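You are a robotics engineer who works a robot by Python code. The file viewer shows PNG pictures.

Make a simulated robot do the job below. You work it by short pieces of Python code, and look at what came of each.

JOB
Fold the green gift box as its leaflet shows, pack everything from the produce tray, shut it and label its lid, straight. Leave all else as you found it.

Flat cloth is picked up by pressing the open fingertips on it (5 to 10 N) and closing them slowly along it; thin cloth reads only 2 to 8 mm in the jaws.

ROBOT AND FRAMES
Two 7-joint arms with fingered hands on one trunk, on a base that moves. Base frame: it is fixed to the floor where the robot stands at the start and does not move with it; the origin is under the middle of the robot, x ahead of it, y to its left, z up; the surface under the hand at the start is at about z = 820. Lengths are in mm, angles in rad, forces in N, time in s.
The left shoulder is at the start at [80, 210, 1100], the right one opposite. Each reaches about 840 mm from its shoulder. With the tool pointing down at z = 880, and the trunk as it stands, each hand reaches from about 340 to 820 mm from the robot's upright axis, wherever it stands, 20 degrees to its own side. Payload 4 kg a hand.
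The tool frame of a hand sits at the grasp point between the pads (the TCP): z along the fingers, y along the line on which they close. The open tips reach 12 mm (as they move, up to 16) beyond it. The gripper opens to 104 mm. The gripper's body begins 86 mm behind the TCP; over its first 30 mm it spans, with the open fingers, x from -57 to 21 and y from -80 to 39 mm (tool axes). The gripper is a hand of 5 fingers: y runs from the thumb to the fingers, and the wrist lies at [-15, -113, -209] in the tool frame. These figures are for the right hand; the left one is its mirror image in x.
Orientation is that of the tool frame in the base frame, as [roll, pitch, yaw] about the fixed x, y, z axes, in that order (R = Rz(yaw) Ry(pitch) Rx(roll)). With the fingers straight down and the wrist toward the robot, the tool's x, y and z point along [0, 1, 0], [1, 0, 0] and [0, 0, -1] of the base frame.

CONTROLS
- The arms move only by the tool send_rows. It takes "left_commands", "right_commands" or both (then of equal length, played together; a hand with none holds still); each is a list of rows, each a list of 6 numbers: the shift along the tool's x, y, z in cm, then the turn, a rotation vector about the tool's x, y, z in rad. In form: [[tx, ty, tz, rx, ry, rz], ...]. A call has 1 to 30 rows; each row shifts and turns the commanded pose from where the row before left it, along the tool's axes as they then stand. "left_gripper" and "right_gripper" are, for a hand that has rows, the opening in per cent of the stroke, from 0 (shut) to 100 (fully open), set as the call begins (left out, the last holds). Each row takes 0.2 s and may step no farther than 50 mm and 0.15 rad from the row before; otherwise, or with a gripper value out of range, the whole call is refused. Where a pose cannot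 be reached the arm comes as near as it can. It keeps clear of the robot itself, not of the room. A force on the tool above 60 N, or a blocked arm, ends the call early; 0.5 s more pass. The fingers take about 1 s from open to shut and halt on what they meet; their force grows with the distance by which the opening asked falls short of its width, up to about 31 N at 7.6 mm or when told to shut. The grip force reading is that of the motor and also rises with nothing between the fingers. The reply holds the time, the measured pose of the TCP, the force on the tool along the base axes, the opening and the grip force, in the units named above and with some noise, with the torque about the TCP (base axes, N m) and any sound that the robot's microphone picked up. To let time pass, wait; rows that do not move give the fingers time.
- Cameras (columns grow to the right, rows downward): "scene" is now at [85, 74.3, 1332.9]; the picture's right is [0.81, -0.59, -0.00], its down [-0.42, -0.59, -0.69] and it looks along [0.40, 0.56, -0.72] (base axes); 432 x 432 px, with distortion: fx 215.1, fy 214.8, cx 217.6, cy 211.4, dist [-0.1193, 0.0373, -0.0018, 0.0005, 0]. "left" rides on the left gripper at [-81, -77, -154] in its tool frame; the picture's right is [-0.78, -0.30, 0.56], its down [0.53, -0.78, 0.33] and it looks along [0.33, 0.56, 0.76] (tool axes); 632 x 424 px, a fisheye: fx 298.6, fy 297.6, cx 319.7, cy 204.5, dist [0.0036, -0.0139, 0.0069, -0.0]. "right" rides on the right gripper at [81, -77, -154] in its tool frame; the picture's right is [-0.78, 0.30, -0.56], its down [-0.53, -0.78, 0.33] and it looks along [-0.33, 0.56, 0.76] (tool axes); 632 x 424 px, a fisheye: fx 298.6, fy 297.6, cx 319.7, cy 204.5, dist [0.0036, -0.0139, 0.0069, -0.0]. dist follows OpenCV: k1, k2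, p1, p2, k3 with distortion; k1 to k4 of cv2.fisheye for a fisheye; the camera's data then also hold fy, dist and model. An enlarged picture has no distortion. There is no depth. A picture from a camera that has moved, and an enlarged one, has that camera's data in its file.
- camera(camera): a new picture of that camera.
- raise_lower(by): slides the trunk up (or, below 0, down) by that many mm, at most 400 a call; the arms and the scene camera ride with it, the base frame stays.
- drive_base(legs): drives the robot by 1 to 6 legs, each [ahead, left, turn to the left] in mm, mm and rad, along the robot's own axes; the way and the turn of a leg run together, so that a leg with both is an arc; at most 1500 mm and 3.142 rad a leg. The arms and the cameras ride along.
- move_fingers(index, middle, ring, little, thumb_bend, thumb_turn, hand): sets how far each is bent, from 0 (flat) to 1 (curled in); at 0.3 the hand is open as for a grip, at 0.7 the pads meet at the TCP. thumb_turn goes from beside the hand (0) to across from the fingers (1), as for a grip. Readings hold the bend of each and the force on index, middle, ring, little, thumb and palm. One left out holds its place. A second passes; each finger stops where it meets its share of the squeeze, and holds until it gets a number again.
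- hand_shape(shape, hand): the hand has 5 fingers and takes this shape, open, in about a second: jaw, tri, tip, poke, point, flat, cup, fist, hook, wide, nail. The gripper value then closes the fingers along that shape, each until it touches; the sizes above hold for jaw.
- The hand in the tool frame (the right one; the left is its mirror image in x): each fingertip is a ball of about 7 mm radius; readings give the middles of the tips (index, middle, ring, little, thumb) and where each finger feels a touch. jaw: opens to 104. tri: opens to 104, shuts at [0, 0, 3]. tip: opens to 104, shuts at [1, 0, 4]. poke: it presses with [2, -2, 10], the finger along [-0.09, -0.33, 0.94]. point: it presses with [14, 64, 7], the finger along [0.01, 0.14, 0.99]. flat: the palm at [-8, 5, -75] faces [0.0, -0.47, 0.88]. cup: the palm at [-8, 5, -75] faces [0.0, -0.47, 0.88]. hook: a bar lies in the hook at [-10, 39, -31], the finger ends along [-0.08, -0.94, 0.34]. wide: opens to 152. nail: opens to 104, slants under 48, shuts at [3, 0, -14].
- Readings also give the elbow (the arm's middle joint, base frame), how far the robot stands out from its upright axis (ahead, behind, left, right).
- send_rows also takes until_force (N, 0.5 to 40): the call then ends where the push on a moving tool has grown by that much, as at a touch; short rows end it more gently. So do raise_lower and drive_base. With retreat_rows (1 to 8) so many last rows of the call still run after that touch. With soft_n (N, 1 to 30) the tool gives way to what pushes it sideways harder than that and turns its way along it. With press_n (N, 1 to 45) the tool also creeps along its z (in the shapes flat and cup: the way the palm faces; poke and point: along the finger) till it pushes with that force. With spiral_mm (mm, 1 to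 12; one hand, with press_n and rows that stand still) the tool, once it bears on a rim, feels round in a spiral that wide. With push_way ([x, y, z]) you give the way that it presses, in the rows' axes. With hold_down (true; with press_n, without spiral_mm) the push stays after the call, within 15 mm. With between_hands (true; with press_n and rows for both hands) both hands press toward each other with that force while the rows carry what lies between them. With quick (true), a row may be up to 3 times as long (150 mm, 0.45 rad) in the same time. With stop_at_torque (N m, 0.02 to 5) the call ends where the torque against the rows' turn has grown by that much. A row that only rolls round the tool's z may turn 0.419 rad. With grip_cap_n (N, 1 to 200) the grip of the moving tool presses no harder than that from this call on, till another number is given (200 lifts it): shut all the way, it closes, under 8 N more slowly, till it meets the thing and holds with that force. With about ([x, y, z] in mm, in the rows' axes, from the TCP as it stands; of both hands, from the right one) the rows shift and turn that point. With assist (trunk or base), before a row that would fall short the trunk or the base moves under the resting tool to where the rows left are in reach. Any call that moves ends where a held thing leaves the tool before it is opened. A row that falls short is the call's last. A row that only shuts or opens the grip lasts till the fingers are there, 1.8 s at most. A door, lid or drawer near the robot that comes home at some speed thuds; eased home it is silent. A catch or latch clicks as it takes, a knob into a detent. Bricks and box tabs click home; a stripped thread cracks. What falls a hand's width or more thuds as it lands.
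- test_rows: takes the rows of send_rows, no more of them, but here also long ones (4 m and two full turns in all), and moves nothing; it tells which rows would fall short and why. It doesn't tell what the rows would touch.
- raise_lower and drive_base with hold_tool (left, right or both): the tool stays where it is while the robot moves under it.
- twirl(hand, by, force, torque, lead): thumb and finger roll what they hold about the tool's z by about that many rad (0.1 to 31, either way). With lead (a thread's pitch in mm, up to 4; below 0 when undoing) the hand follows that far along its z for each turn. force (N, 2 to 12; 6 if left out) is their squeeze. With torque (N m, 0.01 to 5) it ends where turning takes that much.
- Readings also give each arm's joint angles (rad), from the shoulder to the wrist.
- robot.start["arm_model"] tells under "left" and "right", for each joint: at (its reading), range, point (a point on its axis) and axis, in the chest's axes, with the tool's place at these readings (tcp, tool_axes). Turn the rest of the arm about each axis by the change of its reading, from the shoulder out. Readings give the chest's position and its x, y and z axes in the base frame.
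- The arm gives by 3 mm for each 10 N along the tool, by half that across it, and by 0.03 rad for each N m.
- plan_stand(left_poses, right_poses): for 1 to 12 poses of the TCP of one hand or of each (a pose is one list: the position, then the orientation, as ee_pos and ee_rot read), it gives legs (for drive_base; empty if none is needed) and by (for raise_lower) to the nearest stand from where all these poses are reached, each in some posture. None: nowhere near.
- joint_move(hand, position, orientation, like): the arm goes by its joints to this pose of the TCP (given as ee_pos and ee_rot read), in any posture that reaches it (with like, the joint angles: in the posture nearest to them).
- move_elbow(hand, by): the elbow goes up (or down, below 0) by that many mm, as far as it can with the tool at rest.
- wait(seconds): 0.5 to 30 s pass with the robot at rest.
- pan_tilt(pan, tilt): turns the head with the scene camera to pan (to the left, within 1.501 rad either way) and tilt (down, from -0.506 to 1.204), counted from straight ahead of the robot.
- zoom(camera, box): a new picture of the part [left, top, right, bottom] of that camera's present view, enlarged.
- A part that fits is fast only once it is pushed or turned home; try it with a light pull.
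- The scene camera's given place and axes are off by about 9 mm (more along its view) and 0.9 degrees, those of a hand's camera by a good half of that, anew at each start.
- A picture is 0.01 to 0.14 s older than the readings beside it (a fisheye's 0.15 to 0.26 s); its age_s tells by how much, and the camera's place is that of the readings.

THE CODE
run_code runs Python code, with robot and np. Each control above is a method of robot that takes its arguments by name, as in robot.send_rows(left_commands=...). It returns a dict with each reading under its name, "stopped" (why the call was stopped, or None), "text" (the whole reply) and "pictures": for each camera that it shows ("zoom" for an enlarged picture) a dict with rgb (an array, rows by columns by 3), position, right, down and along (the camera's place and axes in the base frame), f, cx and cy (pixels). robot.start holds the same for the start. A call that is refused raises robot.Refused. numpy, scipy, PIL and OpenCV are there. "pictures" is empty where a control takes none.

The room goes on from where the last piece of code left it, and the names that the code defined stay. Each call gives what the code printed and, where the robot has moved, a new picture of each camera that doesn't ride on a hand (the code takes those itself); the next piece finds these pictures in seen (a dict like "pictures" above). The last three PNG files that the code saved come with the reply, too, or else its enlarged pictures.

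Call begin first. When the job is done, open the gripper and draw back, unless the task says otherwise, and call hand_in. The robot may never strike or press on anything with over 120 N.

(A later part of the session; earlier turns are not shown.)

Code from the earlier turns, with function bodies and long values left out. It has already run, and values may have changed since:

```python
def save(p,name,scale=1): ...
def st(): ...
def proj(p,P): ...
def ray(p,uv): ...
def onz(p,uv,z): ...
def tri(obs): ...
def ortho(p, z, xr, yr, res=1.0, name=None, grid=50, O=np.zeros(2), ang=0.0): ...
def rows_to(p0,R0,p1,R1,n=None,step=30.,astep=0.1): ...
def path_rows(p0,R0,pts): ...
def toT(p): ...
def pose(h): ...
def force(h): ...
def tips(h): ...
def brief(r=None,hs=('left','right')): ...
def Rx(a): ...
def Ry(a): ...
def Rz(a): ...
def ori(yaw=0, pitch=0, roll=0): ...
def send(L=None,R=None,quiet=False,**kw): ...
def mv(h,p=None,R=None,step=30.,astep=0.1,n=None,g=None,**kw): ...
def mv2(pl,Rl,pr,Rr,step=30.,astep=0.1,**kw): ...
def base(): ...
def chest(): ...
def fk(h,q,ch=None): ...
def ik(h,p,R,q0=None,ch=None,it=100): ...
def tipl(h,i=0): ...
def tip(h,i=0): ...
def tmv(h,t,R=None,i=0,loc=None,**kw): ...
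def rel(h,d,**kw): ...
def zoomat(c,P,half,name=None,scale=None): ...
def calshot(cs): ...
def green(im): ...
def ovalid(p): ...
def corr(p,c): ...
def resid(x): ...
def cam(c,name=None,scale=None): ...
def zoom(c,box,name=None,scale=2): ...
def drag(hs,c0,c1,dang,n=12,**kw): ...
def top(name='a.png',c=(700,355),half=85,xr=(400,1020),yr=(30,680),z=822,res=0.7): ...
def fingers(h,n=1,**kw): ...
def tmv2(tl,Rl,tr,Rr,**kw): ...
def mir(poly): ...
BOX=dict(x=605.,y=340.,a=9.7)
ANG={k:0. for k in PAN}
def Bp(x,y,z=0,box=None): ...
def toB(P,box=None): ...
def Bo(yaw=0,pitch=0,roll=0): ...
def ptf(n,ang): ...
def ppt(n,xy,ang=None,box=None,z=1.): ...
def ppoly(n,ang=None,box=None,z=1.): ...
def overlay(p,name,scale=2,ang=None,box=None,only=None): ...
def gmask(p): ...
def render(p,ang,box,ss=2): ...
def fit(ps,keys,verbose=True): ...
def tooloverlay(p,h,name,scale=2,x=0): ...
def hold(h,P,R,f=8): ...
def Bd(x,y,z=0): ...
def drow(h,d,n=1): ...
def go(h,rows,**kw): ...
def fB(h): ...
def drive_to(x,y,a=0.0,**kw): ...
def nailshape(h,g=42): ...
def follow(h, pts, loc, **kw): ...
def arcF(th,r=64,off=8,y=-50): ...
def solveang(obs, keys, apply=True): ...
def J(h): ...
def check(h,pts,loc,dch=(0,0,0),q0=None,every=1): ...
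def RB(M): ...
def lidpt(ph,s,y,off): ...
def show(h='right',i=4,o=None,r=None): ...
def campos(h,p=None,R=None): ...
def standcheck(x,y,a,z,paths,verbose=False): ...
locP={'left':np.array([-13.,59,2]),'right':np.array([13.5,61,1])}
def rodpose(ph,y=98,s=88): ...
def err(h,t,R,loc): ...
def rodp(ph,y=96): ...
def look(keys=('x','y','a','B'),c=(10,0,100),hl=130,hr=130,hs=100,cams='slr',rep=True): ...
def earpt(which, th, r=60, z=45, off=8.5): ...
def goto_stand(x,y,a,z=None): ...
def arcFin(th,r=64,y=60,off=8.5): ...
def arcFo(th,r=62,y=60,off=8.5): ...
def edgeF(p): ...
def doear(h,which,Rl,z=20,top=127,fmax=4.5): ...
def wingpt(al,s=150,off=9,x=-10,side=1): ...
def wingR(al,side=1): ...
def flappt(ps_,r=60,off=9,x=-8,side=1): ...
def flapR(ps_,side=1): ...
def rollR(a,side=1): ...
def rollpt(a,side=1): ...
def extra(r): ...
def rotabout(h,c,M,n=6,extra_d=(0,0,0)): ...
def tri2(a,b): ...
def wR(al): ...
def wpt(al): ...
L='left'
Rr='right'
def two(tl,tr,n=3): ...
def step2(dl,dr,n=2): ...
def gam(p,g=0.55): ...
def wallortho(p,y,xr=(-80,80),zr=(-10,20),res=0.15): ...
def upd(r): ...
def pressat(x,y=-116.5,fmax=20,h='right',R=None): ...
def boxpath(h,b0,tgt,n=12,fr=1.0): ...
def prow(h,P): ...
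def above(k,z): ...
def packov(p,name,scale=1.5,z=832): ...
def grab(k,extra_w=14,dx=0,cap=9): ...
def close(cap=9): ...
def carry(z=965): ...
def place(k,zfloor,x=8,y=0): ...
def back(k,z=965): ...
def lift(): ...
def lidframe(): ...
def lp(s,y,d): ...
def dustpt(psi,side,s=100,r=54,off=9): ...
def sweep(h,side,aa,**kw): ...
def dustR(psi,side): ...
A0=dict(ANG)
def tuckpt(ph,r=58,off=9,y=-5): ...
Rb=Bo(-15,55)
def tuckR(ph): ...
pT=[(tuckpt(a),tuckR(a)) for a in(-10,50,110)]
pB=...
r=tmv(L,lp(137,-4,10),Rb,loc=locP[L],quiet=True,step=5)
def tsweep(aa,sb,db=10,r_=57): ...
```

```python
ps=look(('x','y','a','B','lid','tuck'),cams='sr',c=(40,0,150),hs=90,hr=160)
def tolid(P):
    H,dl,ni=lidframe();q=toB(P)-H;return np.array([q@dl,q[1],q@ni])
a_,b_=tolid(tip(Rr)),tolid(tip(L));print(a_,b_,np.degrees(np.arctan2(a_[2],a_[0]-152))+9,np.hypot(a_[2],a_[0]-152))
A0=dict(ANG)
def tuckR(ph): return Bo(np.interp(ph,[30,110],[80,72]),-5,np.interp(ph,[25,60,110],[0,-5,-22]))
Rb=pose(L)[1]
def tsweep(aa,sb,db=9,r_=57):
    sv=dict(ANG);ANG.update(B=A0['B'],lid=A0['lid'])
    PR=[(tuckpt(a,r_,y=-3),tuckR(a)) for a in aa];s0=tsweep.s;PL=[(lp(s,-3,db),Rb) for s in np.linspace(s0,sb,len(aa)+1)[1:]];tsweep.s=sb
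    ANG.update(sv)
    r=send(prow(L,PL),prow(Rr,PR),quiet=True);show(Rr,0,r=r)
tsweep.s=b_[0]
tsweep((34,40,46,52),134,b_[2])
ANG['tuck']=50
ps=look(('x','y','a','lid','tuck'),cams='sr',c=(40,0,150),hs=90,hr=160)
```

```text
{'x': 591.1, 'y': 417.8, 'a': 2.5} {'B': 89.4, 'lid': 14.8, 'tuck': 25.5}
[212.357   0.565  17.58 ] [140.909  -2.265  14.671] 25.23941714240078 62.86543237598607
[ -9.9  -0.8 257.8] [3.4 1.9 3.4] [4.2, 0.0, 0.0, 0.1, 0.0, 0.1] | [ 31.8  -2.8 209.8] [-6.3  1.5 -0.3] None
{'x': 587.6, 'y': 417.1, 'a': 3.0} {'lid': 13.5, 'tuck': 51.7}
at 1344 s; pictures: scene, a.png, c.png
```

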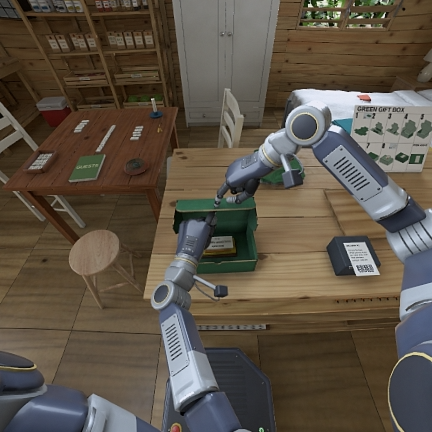

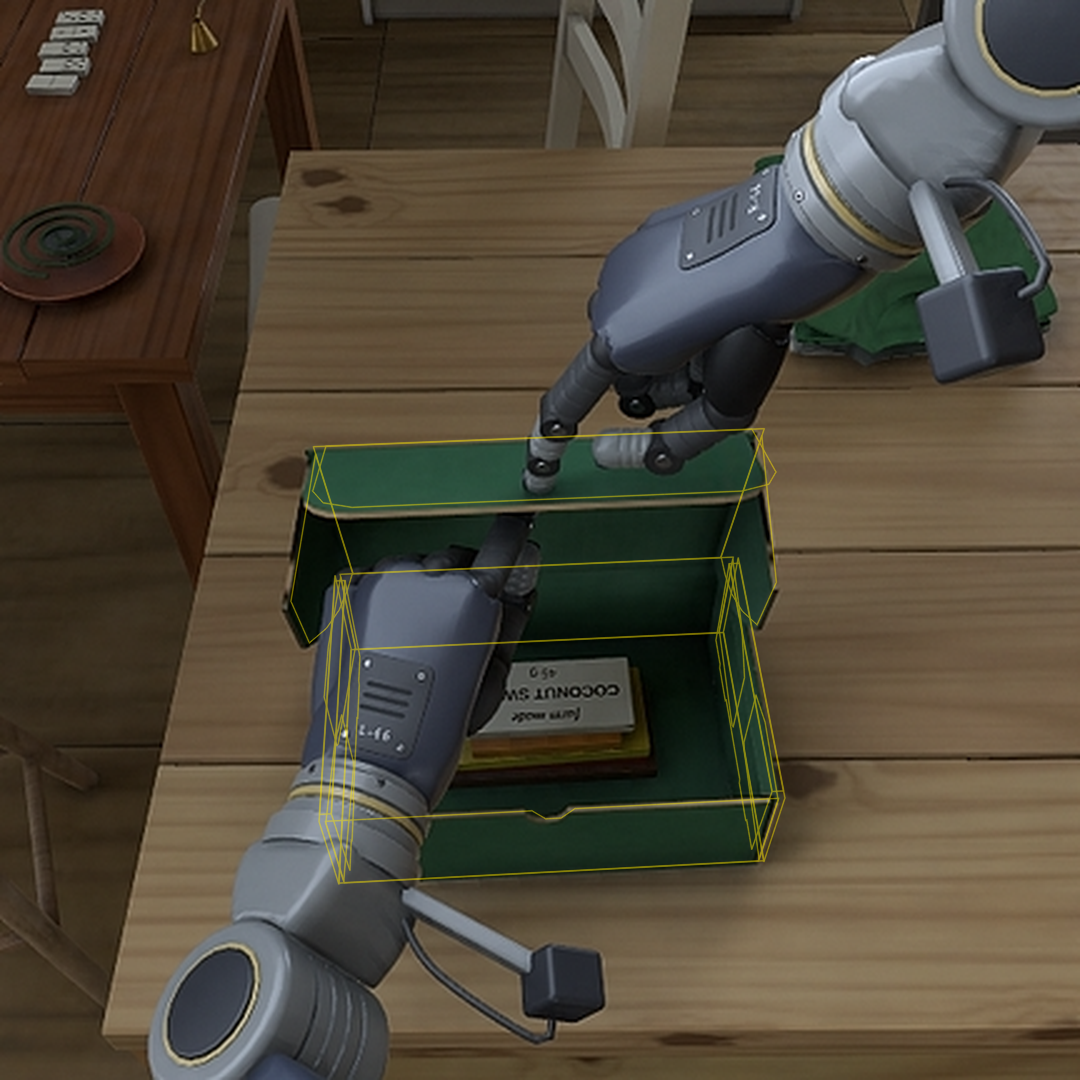

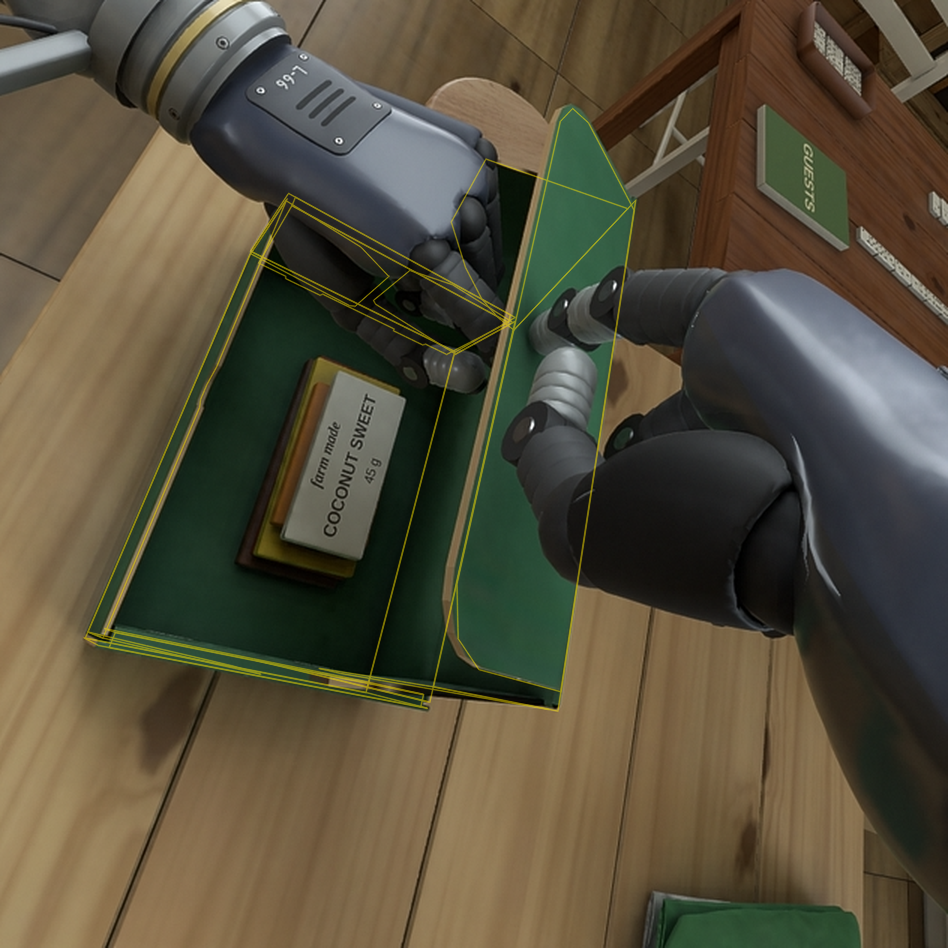

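```python
A0=dict(ANG);b_=tolid(tip(L));print(b_,tolid(tip(Rr)));tsweep.s=b_[0]
tsweep((55,60,65),114,12);tsweep((70,75,80),95,11);J(L)
tsweep((85,90,95),78,11);tsweep((99,103),66,12);J(L)
ANG['tuck']=100
ps=look(('x','y','a','lid','tuck'),cams='sr',c=(40,0,150),hs=90,hr=160)
```

```text
[132.167  -2.284  12.721] [193.984  -0.516  44.565]
[-10.5  -2.7 249.1] [-0.4  1.4  3.8] [4.0, 0.1, 0.1, 0.1, 0.1, 0.1] | [ 39.   -1.7 186.2] [-1.5 -0.1 -0.1] None
[-12.3  -4.6 233.7] [1.5 0.3 3.9] [3.5, 0.0, 0.0, 0.0, 0.0, 0.0] | [ 46.6  -3.2 171.9] [-3.7 -0.5  2.1] None
left q [ 1.37 -0.84 -0.88  1.67  1.44 -0.78 -2.24] elbow [ 120.  402. 1072.]
[-14.   -5.5 216.7] [-0.1 -1.   3.1] [3.2, 0.0, 0.1, 0.0, 0.1, 0.0] | [ 50.2  -2.8 150.7] [-2.   0.3 -0.2] None
[-12.   -1.6 210.6] [-1.3 -1.6  2.9] [3.6, 0.0, 0.1, 0.0, 0.0, 0.1] | [ 50.9  -1.5 140. ] [ 0.7 -0.3  0.2] None
left q [ 1.41 -0.8  -0.87  1.56  1.5  -0.8  -2.33] elbow [ 133.  409. 1062.]
{'x': 588.2, 'y': 416.2, 'a': 3.6} {'lid': 11.8, 'tuck': 100.9}
at 1348 s; pictures: scene, a.png, c.png
```

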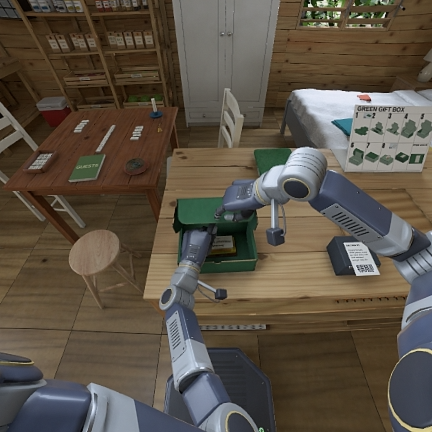

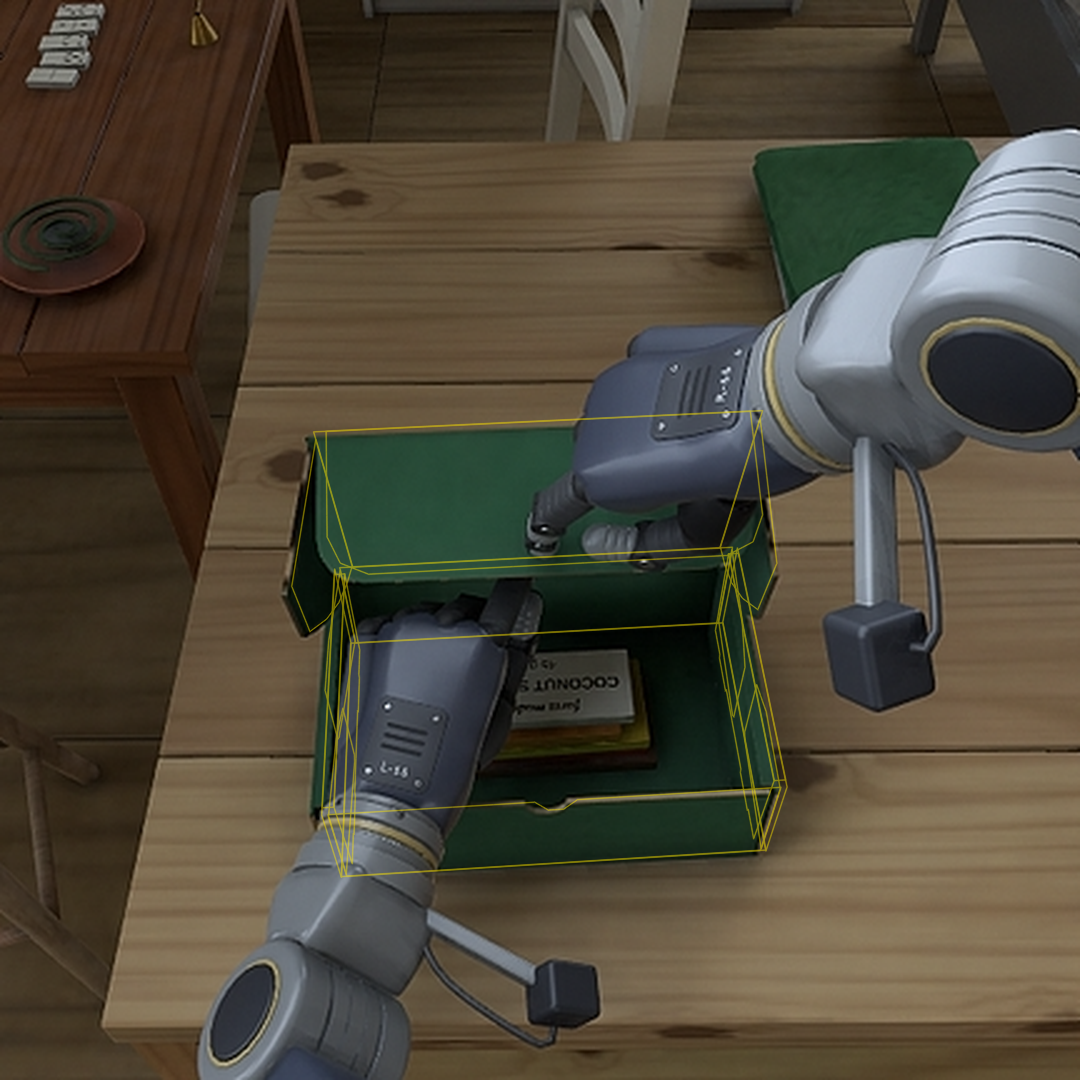

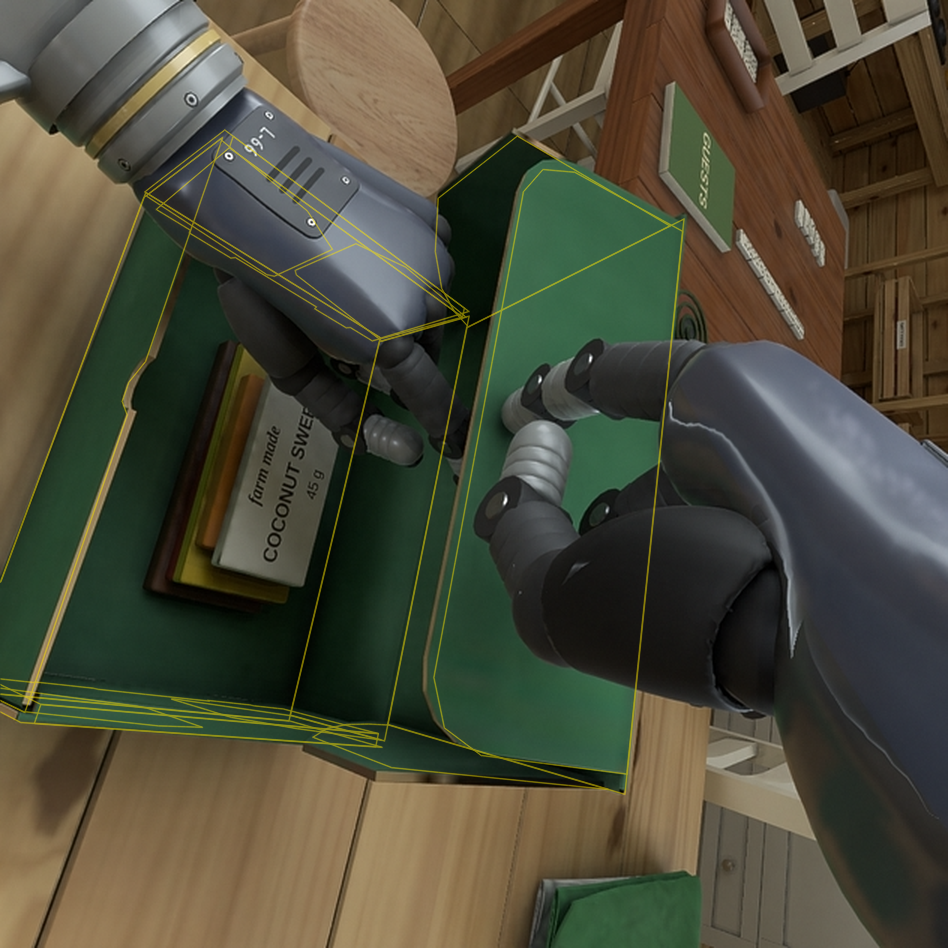

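```python
r=follow(Rr,[(tuckpt(a,57,y=-3),tuckR(a)) for a in(90,75,60)]+[(Bp(10,-10,290),tuckR(50))],locP[Rr],quiet=True,step=15);show(Rr,0,r=r)
r=follow(L,[(Bp(10,0,145),Rb),(Bp(-40,20,160),Bo(-35,35)),(Bp(-90,110,170),Bo(-55,20)),(Bp(-40,200,170),Bo(-75,20))],locP[L],quiet=True,step=20);show(L,0,r=r);J(L)
ANG['tuck']=65
ps=look(('x','y','a','B','lid','tuck','dL','dR'),cams='slr',c=(30,0,140),hs=85,hl=160,hr=170)
```

```text
[ 11.8  -7.1 288.4] [-0.4 -0.   0.5] [0.1, 0.1, 0.0, 0.0, 0.0, 0.0] | [ 50.4  -0.8 140.3] [ 0.9 -0.6  0.1] None
[-36.6 201.6 169.3] [ 0.6 -0.5 -0.5] [0.1, 0.0, 0.1, 0.0, 0.0, 0.0] | [ 11.   -5.5 287.7] [ 0.   0.  -0.2] None
left q [ 1.25  0.61 -0.9   1.55  1.51 -1.71 -1.25] elbow [ 216.  786. 1010.]
{'x': 591.4, 'y': 417.8, 'a': 3.5} {'B': 92.6, 'lid': 0.6, 'tuck': 68.2, 'dL': 79.3, 'dR': 89.1}
at 1355 s; pictures: scene, a.png, b.png, c.png
```

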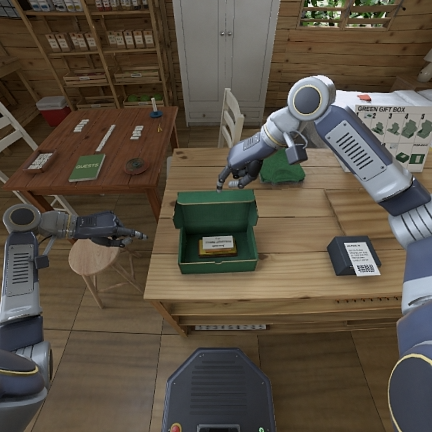

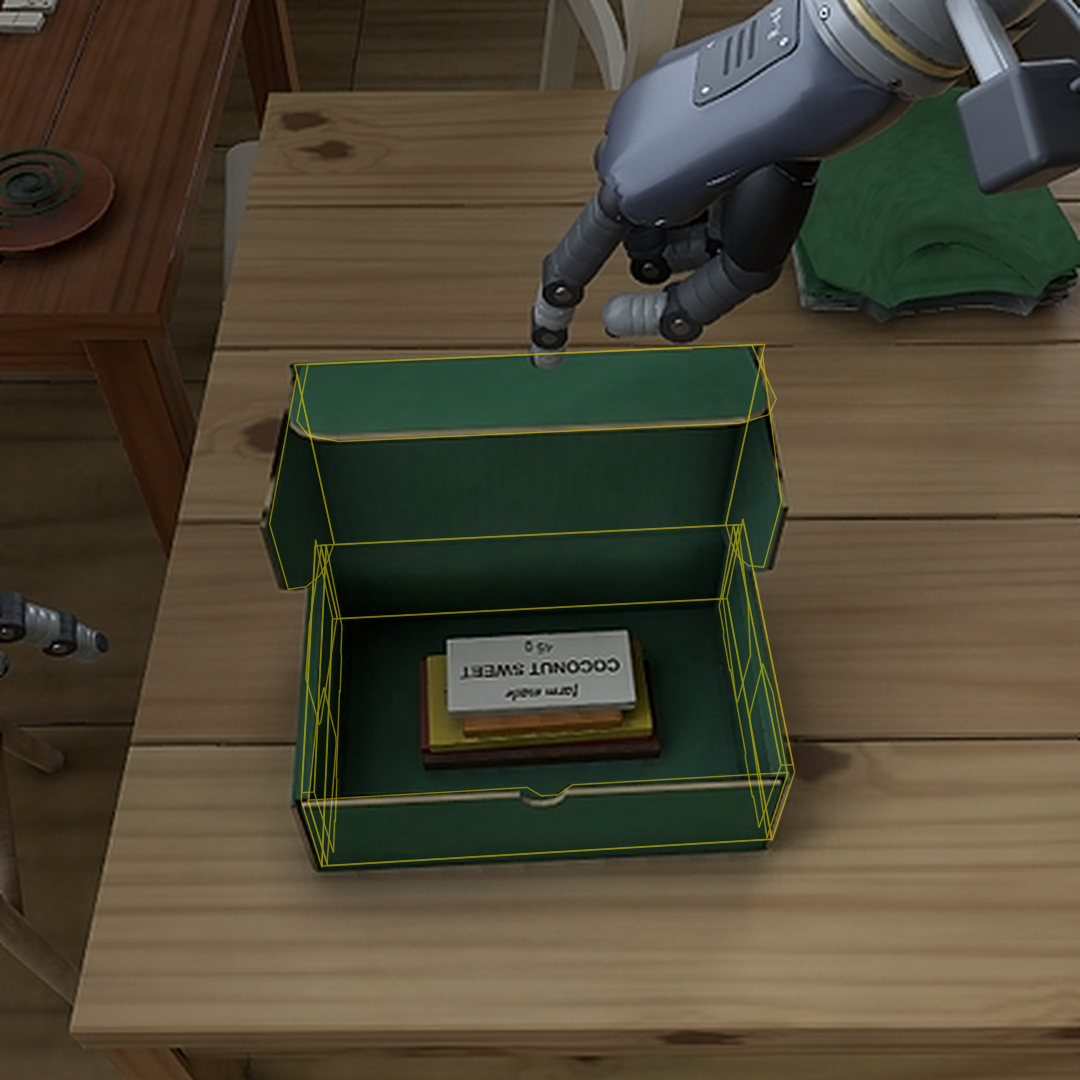

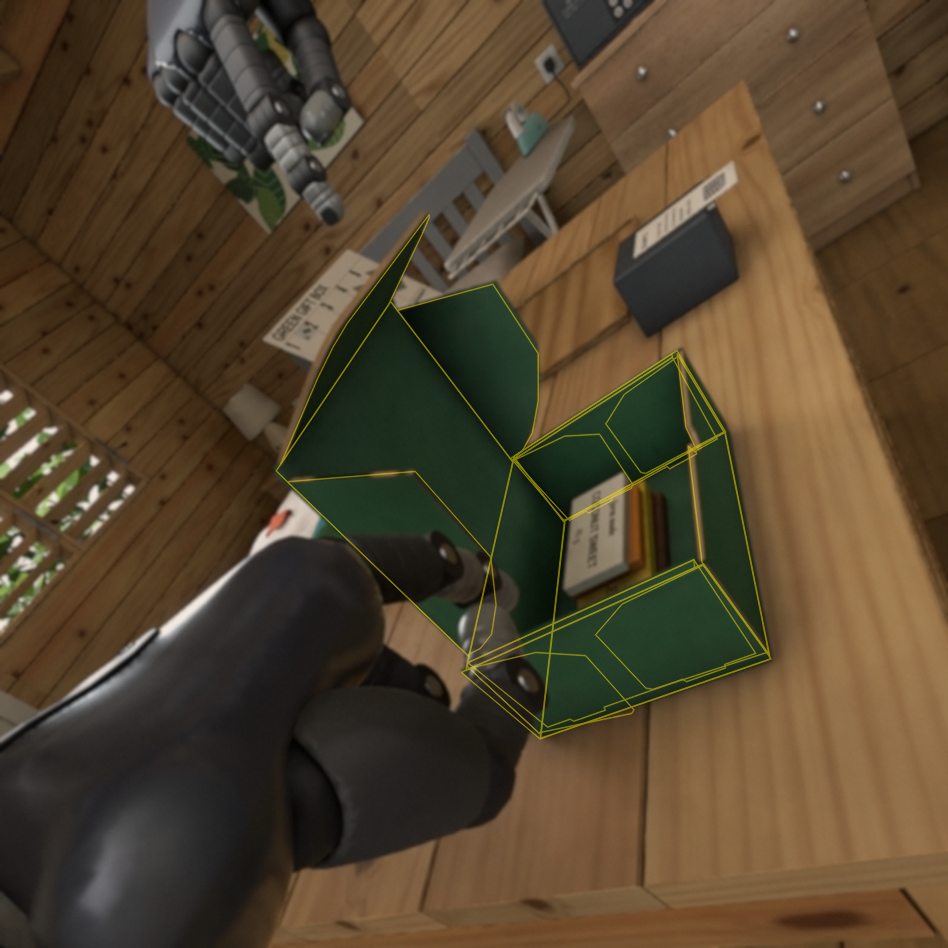

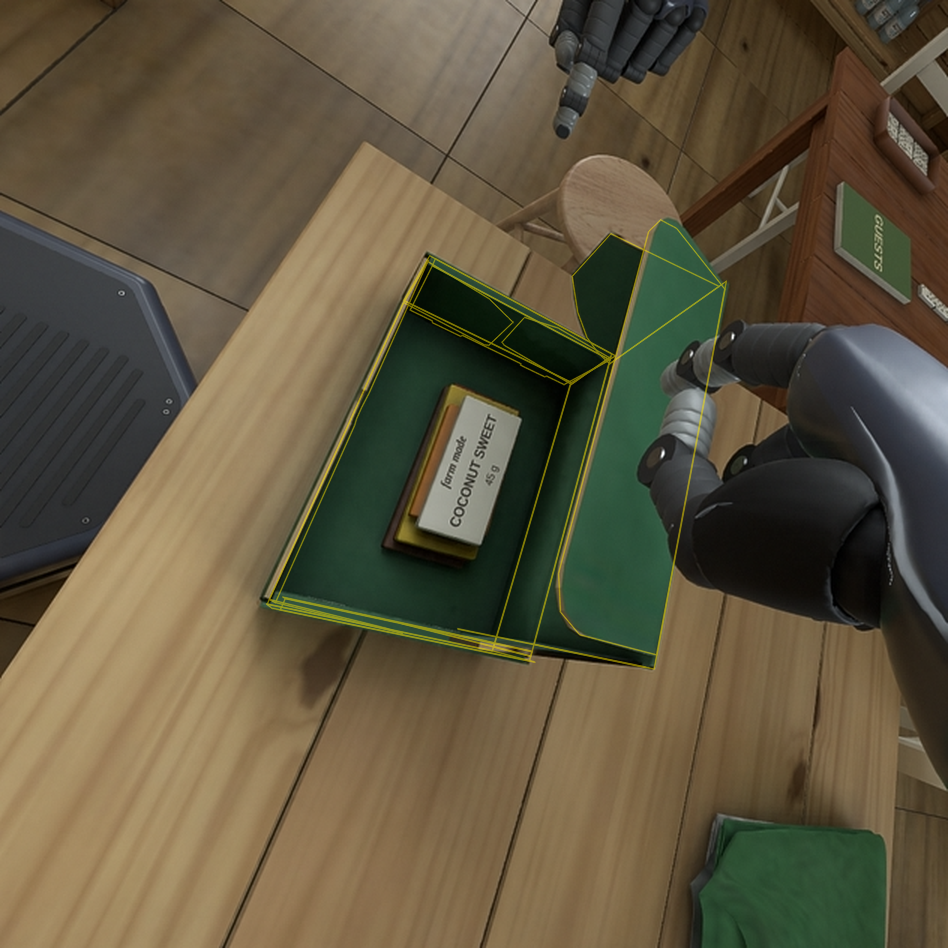

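```python
ANG.update(B=90.5,lid=2.5);BOX.update(x=589.5,y=418.8)
def lq(al,s,y,d):
    el=np.radians(90+al);return Bp(77+s*np.cos(el)-d*np.sin(el),y,79+s*np.sin(el)+d*np.cos(el))
def pushR(al): return Bo(np.interp(al,[0,60],[84,72]),-4,np.interp(al,[0,40],[3,0]))
def pushpt(al,s=136,y=-15): return lq(al,s,y,-9)
Rg=Bo(-76,28)
def guidept(al,y=114.5): return lq(al,98,y,48)
check(Rr,[(pushpt(a),pushR(a)) for a in(-4,30,60,90)],locP[Rr]);check(L,[(guidept(a),Rg) for a in(0,45)],locP[L])
r=follow(Rr,[(Bp(92,-15,275),pushR(0)),(pushpt(-4),pushR(0))],locP[Rr],quiet=True,step=20);show(Rr,0,r=r)
r=follow(L,[(guidept(3,140),Rg),(guidept(3,124),Rg),(guidept(3),Rg)],locP[L],quiet=True,step=10);show(L,0,r=r)
def both(als,fl,fr):
    r=send(prow(L,[fl(a) for a in als]),prow(Rr,[fr(a) for a in als]),quiet=True);show(Rr,0,r=r)
fl=lambda a:(guidept(max(a,3)),Rg);fr=lambda a:(pushpt(a),pushR(a))
both((0,4,8,12),fl,fr);both((16,20,24),fl,fr)
ANG.update(lid=24,dL=92)
ps=look(('x','y','a','lid'),cams='s',c=(0,0,110),hs=80)
p=zoomat('left',Bp(50,112,85),60);save(gam(p,0.7),'b.png',1.3)
p=zoomat('right',Bp(40,-112,85),60);save(gam(p,0.7),'c.png',1.3)
```

```text
0 err 0 0.0 [ 0.27  1.37 -1.09  0.8   1.61 -1.52 -1.05] elbow [ 459.  110. 1190.] wrist [ 719.  248. 1254.]
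1 err 0 0.0 [ 0.55  1.2  -1.16  1.4   1.49 -1.44 -0.68] elbow [ 409.   46. 1144.] wrist [ 614.  242. 1243.]
2 err 0 0.0 [ 0.73  1.03 -1.31  1.7   1.31 -1.35 -0.49] elbow [ 359.   21. 1100.] wrist [ 542.  240. 1197.]
3 err 0 0.0 [ 0.84  0.87 -1.46  1.72  1.18 -1.26 -0.57] elbow [ 320.   23. 1064.] wrist [ 519.  238. 1130.]
0 err 0 0.0 [ 0.94  0.67 -0.87  1.35  1.6  -1.45 -1.27] elbow [ 274.  777. 1017.] wrist [ 563.  787. 1099.]
1 err 0 0.0 [ 1.14  0.43 -0.96  1.44  1.47 -1.51 -1.41] elbow [216. 736. 983.] wrist [ 508.  783. 1037.]
[ 94.8 -12.4 216.1] [ 0.1  0.1 -0.1] [0.0, 0.0, 0.0, 0.0, 0.0, 0.0] | [-38.2 199.3 169.1] [0.3 0.4 0.1] None
[ 21.4 115.8 175.9] [0.6 0.3 0.1] [0.5, 0.0, 0.0, 0.0, 0.0, 0.0] | [ 94.8 -12.4 216.2] [-0.2  0.4 -0.8] None
[ 58.6 -17.5 213.5] [1.1 0.  0.6] [0.9, 0.0, 0.0, 0.0, 0.1, 0.1] | [ 10.5 113.6 165. ] [ 0.   1.3 -0.3] None
[ 28.2 -14.5 208. ] [ 2.2 -0.4  1.6] [1.7, 0.0, 0.0, 0.0, 0.0, 0.1] | [-10.  116.  151.1] [-0.1 -0.2 -0.6] None
{'x': 571.1, 'y': 418.7, 'a': 1.9} {'lid': 15.0}
at 1365 s; pictures: scene, a.png, b.png, c.png
```

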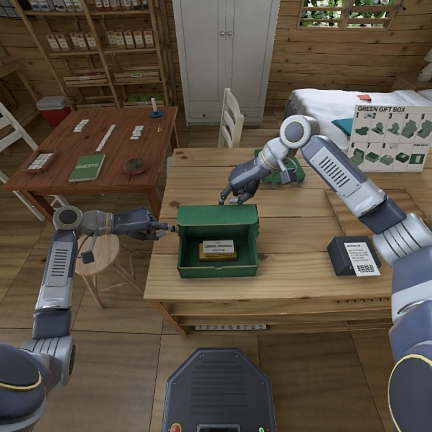

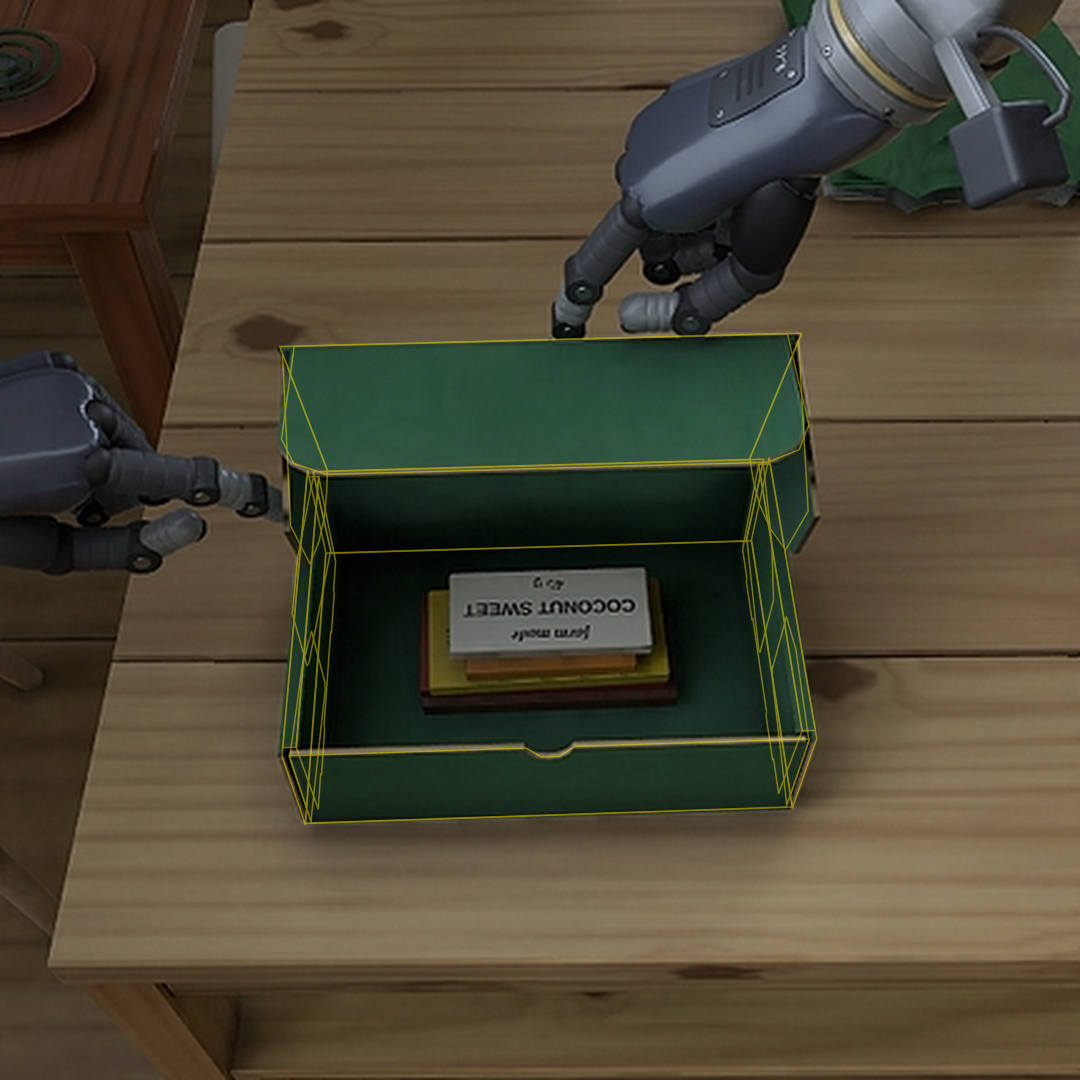

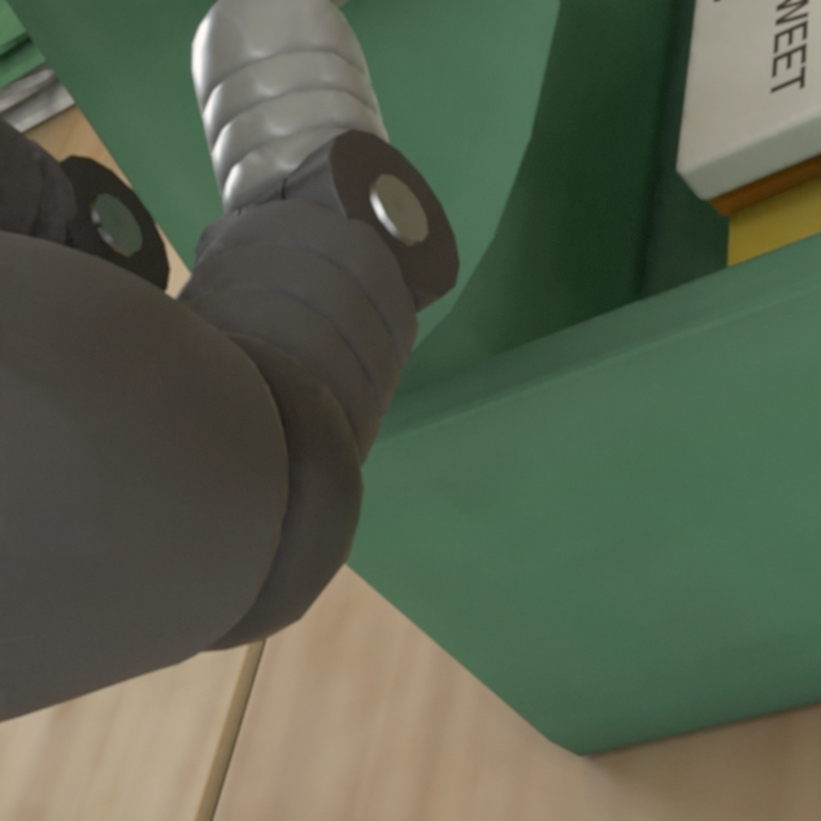

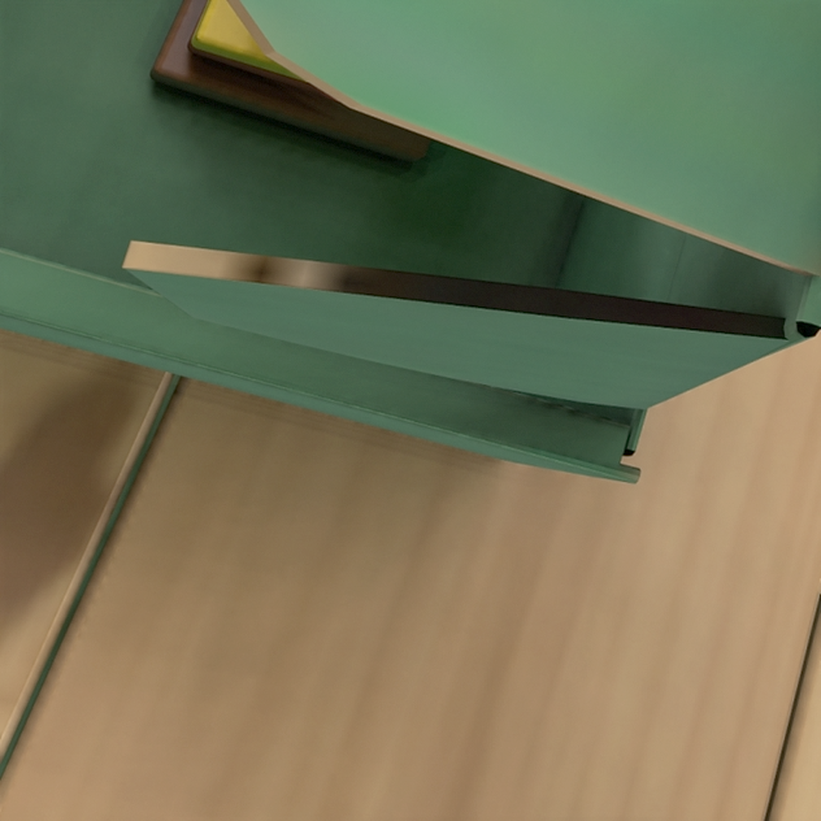

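```python
def lidang(h='right'):
    q=toB(tip(h));v=np.array([q[0]-77,q[2]-79]);rr=np.linalg.norm(v);return np.degrees(np.arctan2(-v[0],v[1])+np.arcsin(8.5/rr)),np.sqrt(rr**2-72)
print(lidang())
fl=lambda a:(guidept(a,115),Rg);fr=lambda a:(pushpt(a,np.interp(a,[15,35,50],[134,120,120]),-12),pushR(a))
both((18,21,24),fl,fr)
ANG.update(lid=24)
ps=look(('x','y','a','lid'),cams='s',c=(0,0,110),hs=80)
p=zoomat('left',Bp(40,112,95),90);save(gam(p,0.7),'b.png',1.3)
p=zoomat('right',Bp(40,-112,85),50);save(gam(p,0.7),'c.png',1.3)
print(lidang())
```

```text
(np.float64(16.851873995869447), np.float64(130.50217606673033))
[ 33.2  -8.8 200.2] [ 1.8 -0.1  3.1] [0.9, 0.0, 0.0, 0.0, 1.8, 0.0] | [ -7.9 113.8 148.5] [-0.4  0.7  0.2] None
{'x': 556.1, 'y': 418.9, 'a': 0.7} {'lid': 15.5}
(np.float64(17.00252934925929), np.float64(124.62095409047585))
at 1366 s; pictures: scene, a.png, b.png, c.png
```

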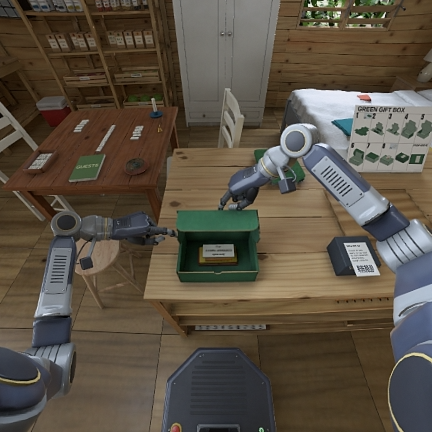

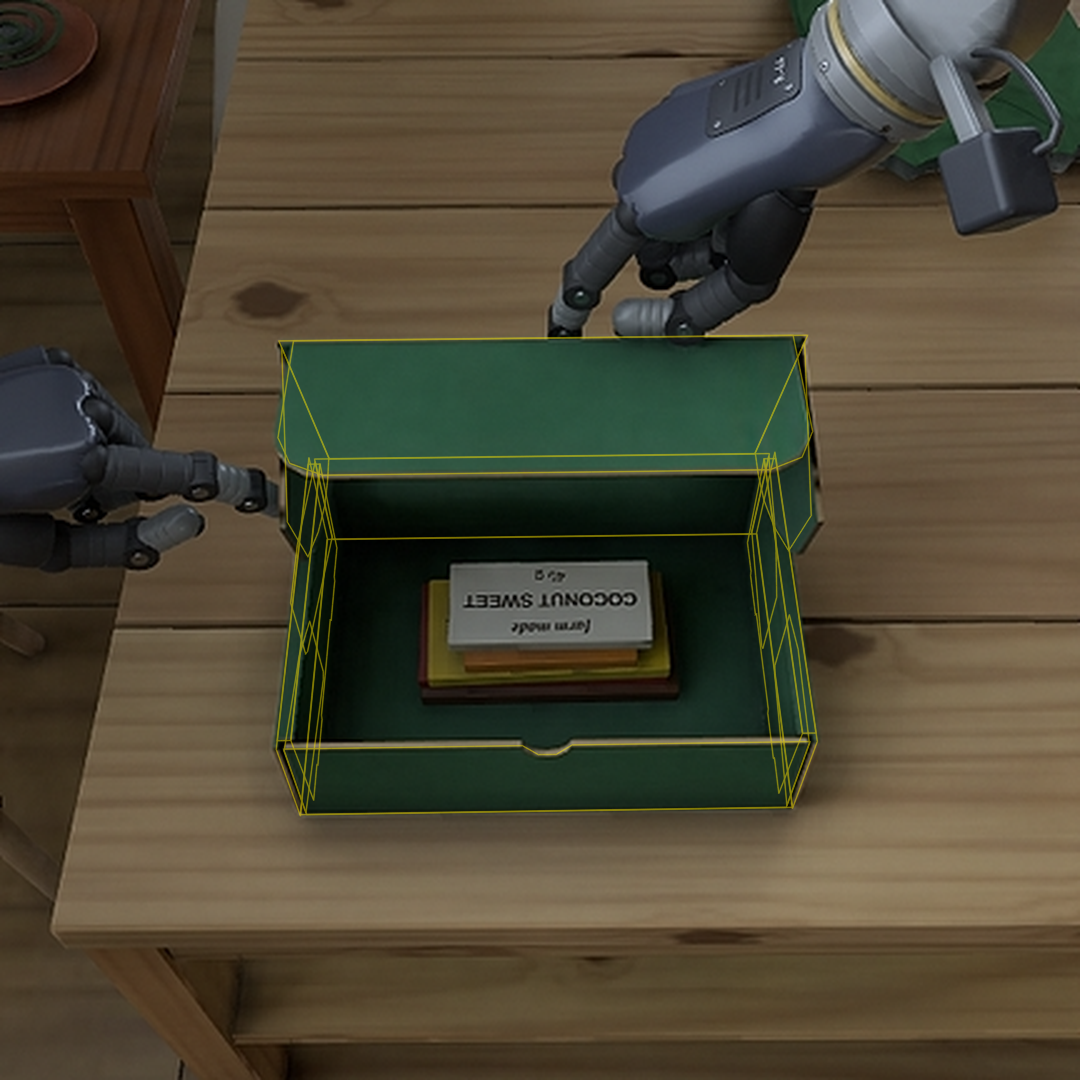

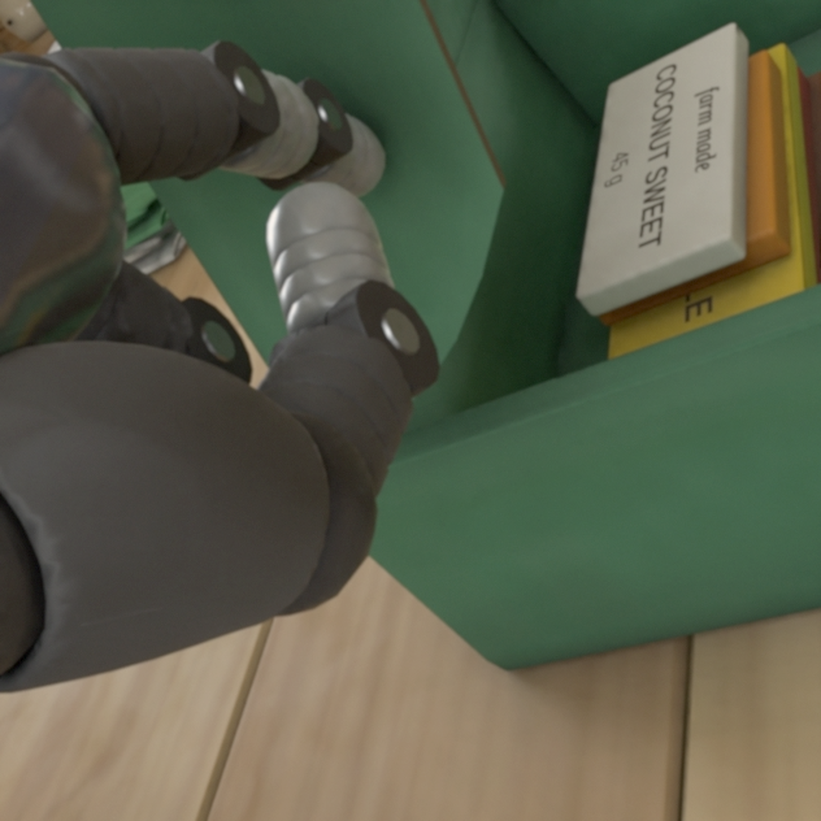

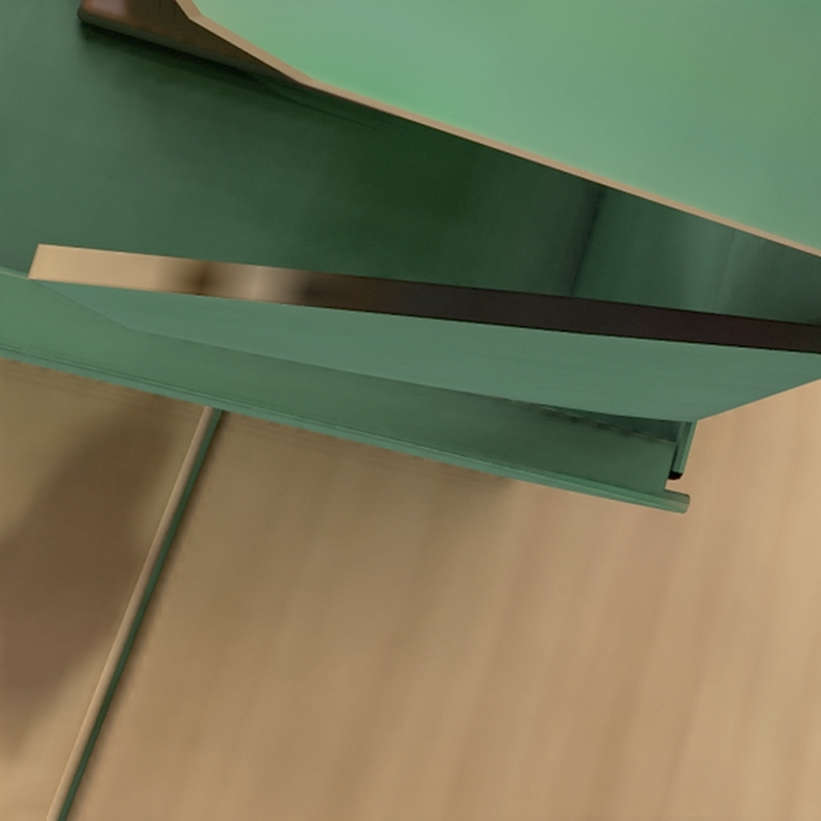

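```python
Rs=Bo(-35,10)
r=follow(L,[(tip(L)+Bd(0,25,0),Rg),(Bp(-110,120,140),Bo(-55,15)),(Bp(-105,-8,90),Rs),(Bp(-100,-8,42),Rs),(Bp(-88,-8,42),Rs)],locP[L],quiet=True,step=20);show(L,0,r=r);J(L)
a0,s0=lidang();print(a0,s0)
def push(als,s=136):
    r=follow(Rr,[(pushpt(a,s,-8),pushR(a)) for a in als],locP[Rr],quiet=True,step=10);show(Rr,0,r=r)
push((18,21,24,27),134);push((30,33,36),136)
ANG.update(lid=34)
ps=look(('x','y','a','lid'),cams='s',c=(0,0,110),hs=80)
p=zoomat('left',Bp(20,112,95),90);save(gam(p,0.7),'b.png',1.3)
p=zoomat('right',Bp(30,-112,85),60);save(gam(p,0.7),'c.png',1.3)
print(lidang())
```

```text
[-85.6  -6.3  39.5] [-0.2  0.7  0.1] [0.1, 0.0, 0.1, 0.0, 0.1, 0.1] | [ 48.3 -11.9 201.3] [-0.1  0.6  2.8] None
left q [ 0.38 -0.58 -0.53  2.08  0.2  -0.87 -0.7 ] elbow [  12.  568. 1020.]
17.087118748238538 125.3849224607347
[ 28.   -6.3 207.7] [ 4.1 -1.7  3.7] [4.7, 0.1, 0.0, 0.0, 0.1, 0.1] | [-87.8  -7.   42.1] [-2.3 -0.1  0.5] None
[ 10.6  -4.5 205.6] [10.5 -3.6 21.7] [9.7, 0.0, 0.1, 0.0, 15.0, 0.0] | [-89.3  -6.9  39.4] [-4.9  0.9  2.1] None
{'x': 555.3, 'y': 419.0, 'a': 0.7} {'lid': 28.6}
(np.float64(31.55970677725208), np.float64(143.69327653369572))
at 1376 s; pictures: scene, a.png, b.png, c.png
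```

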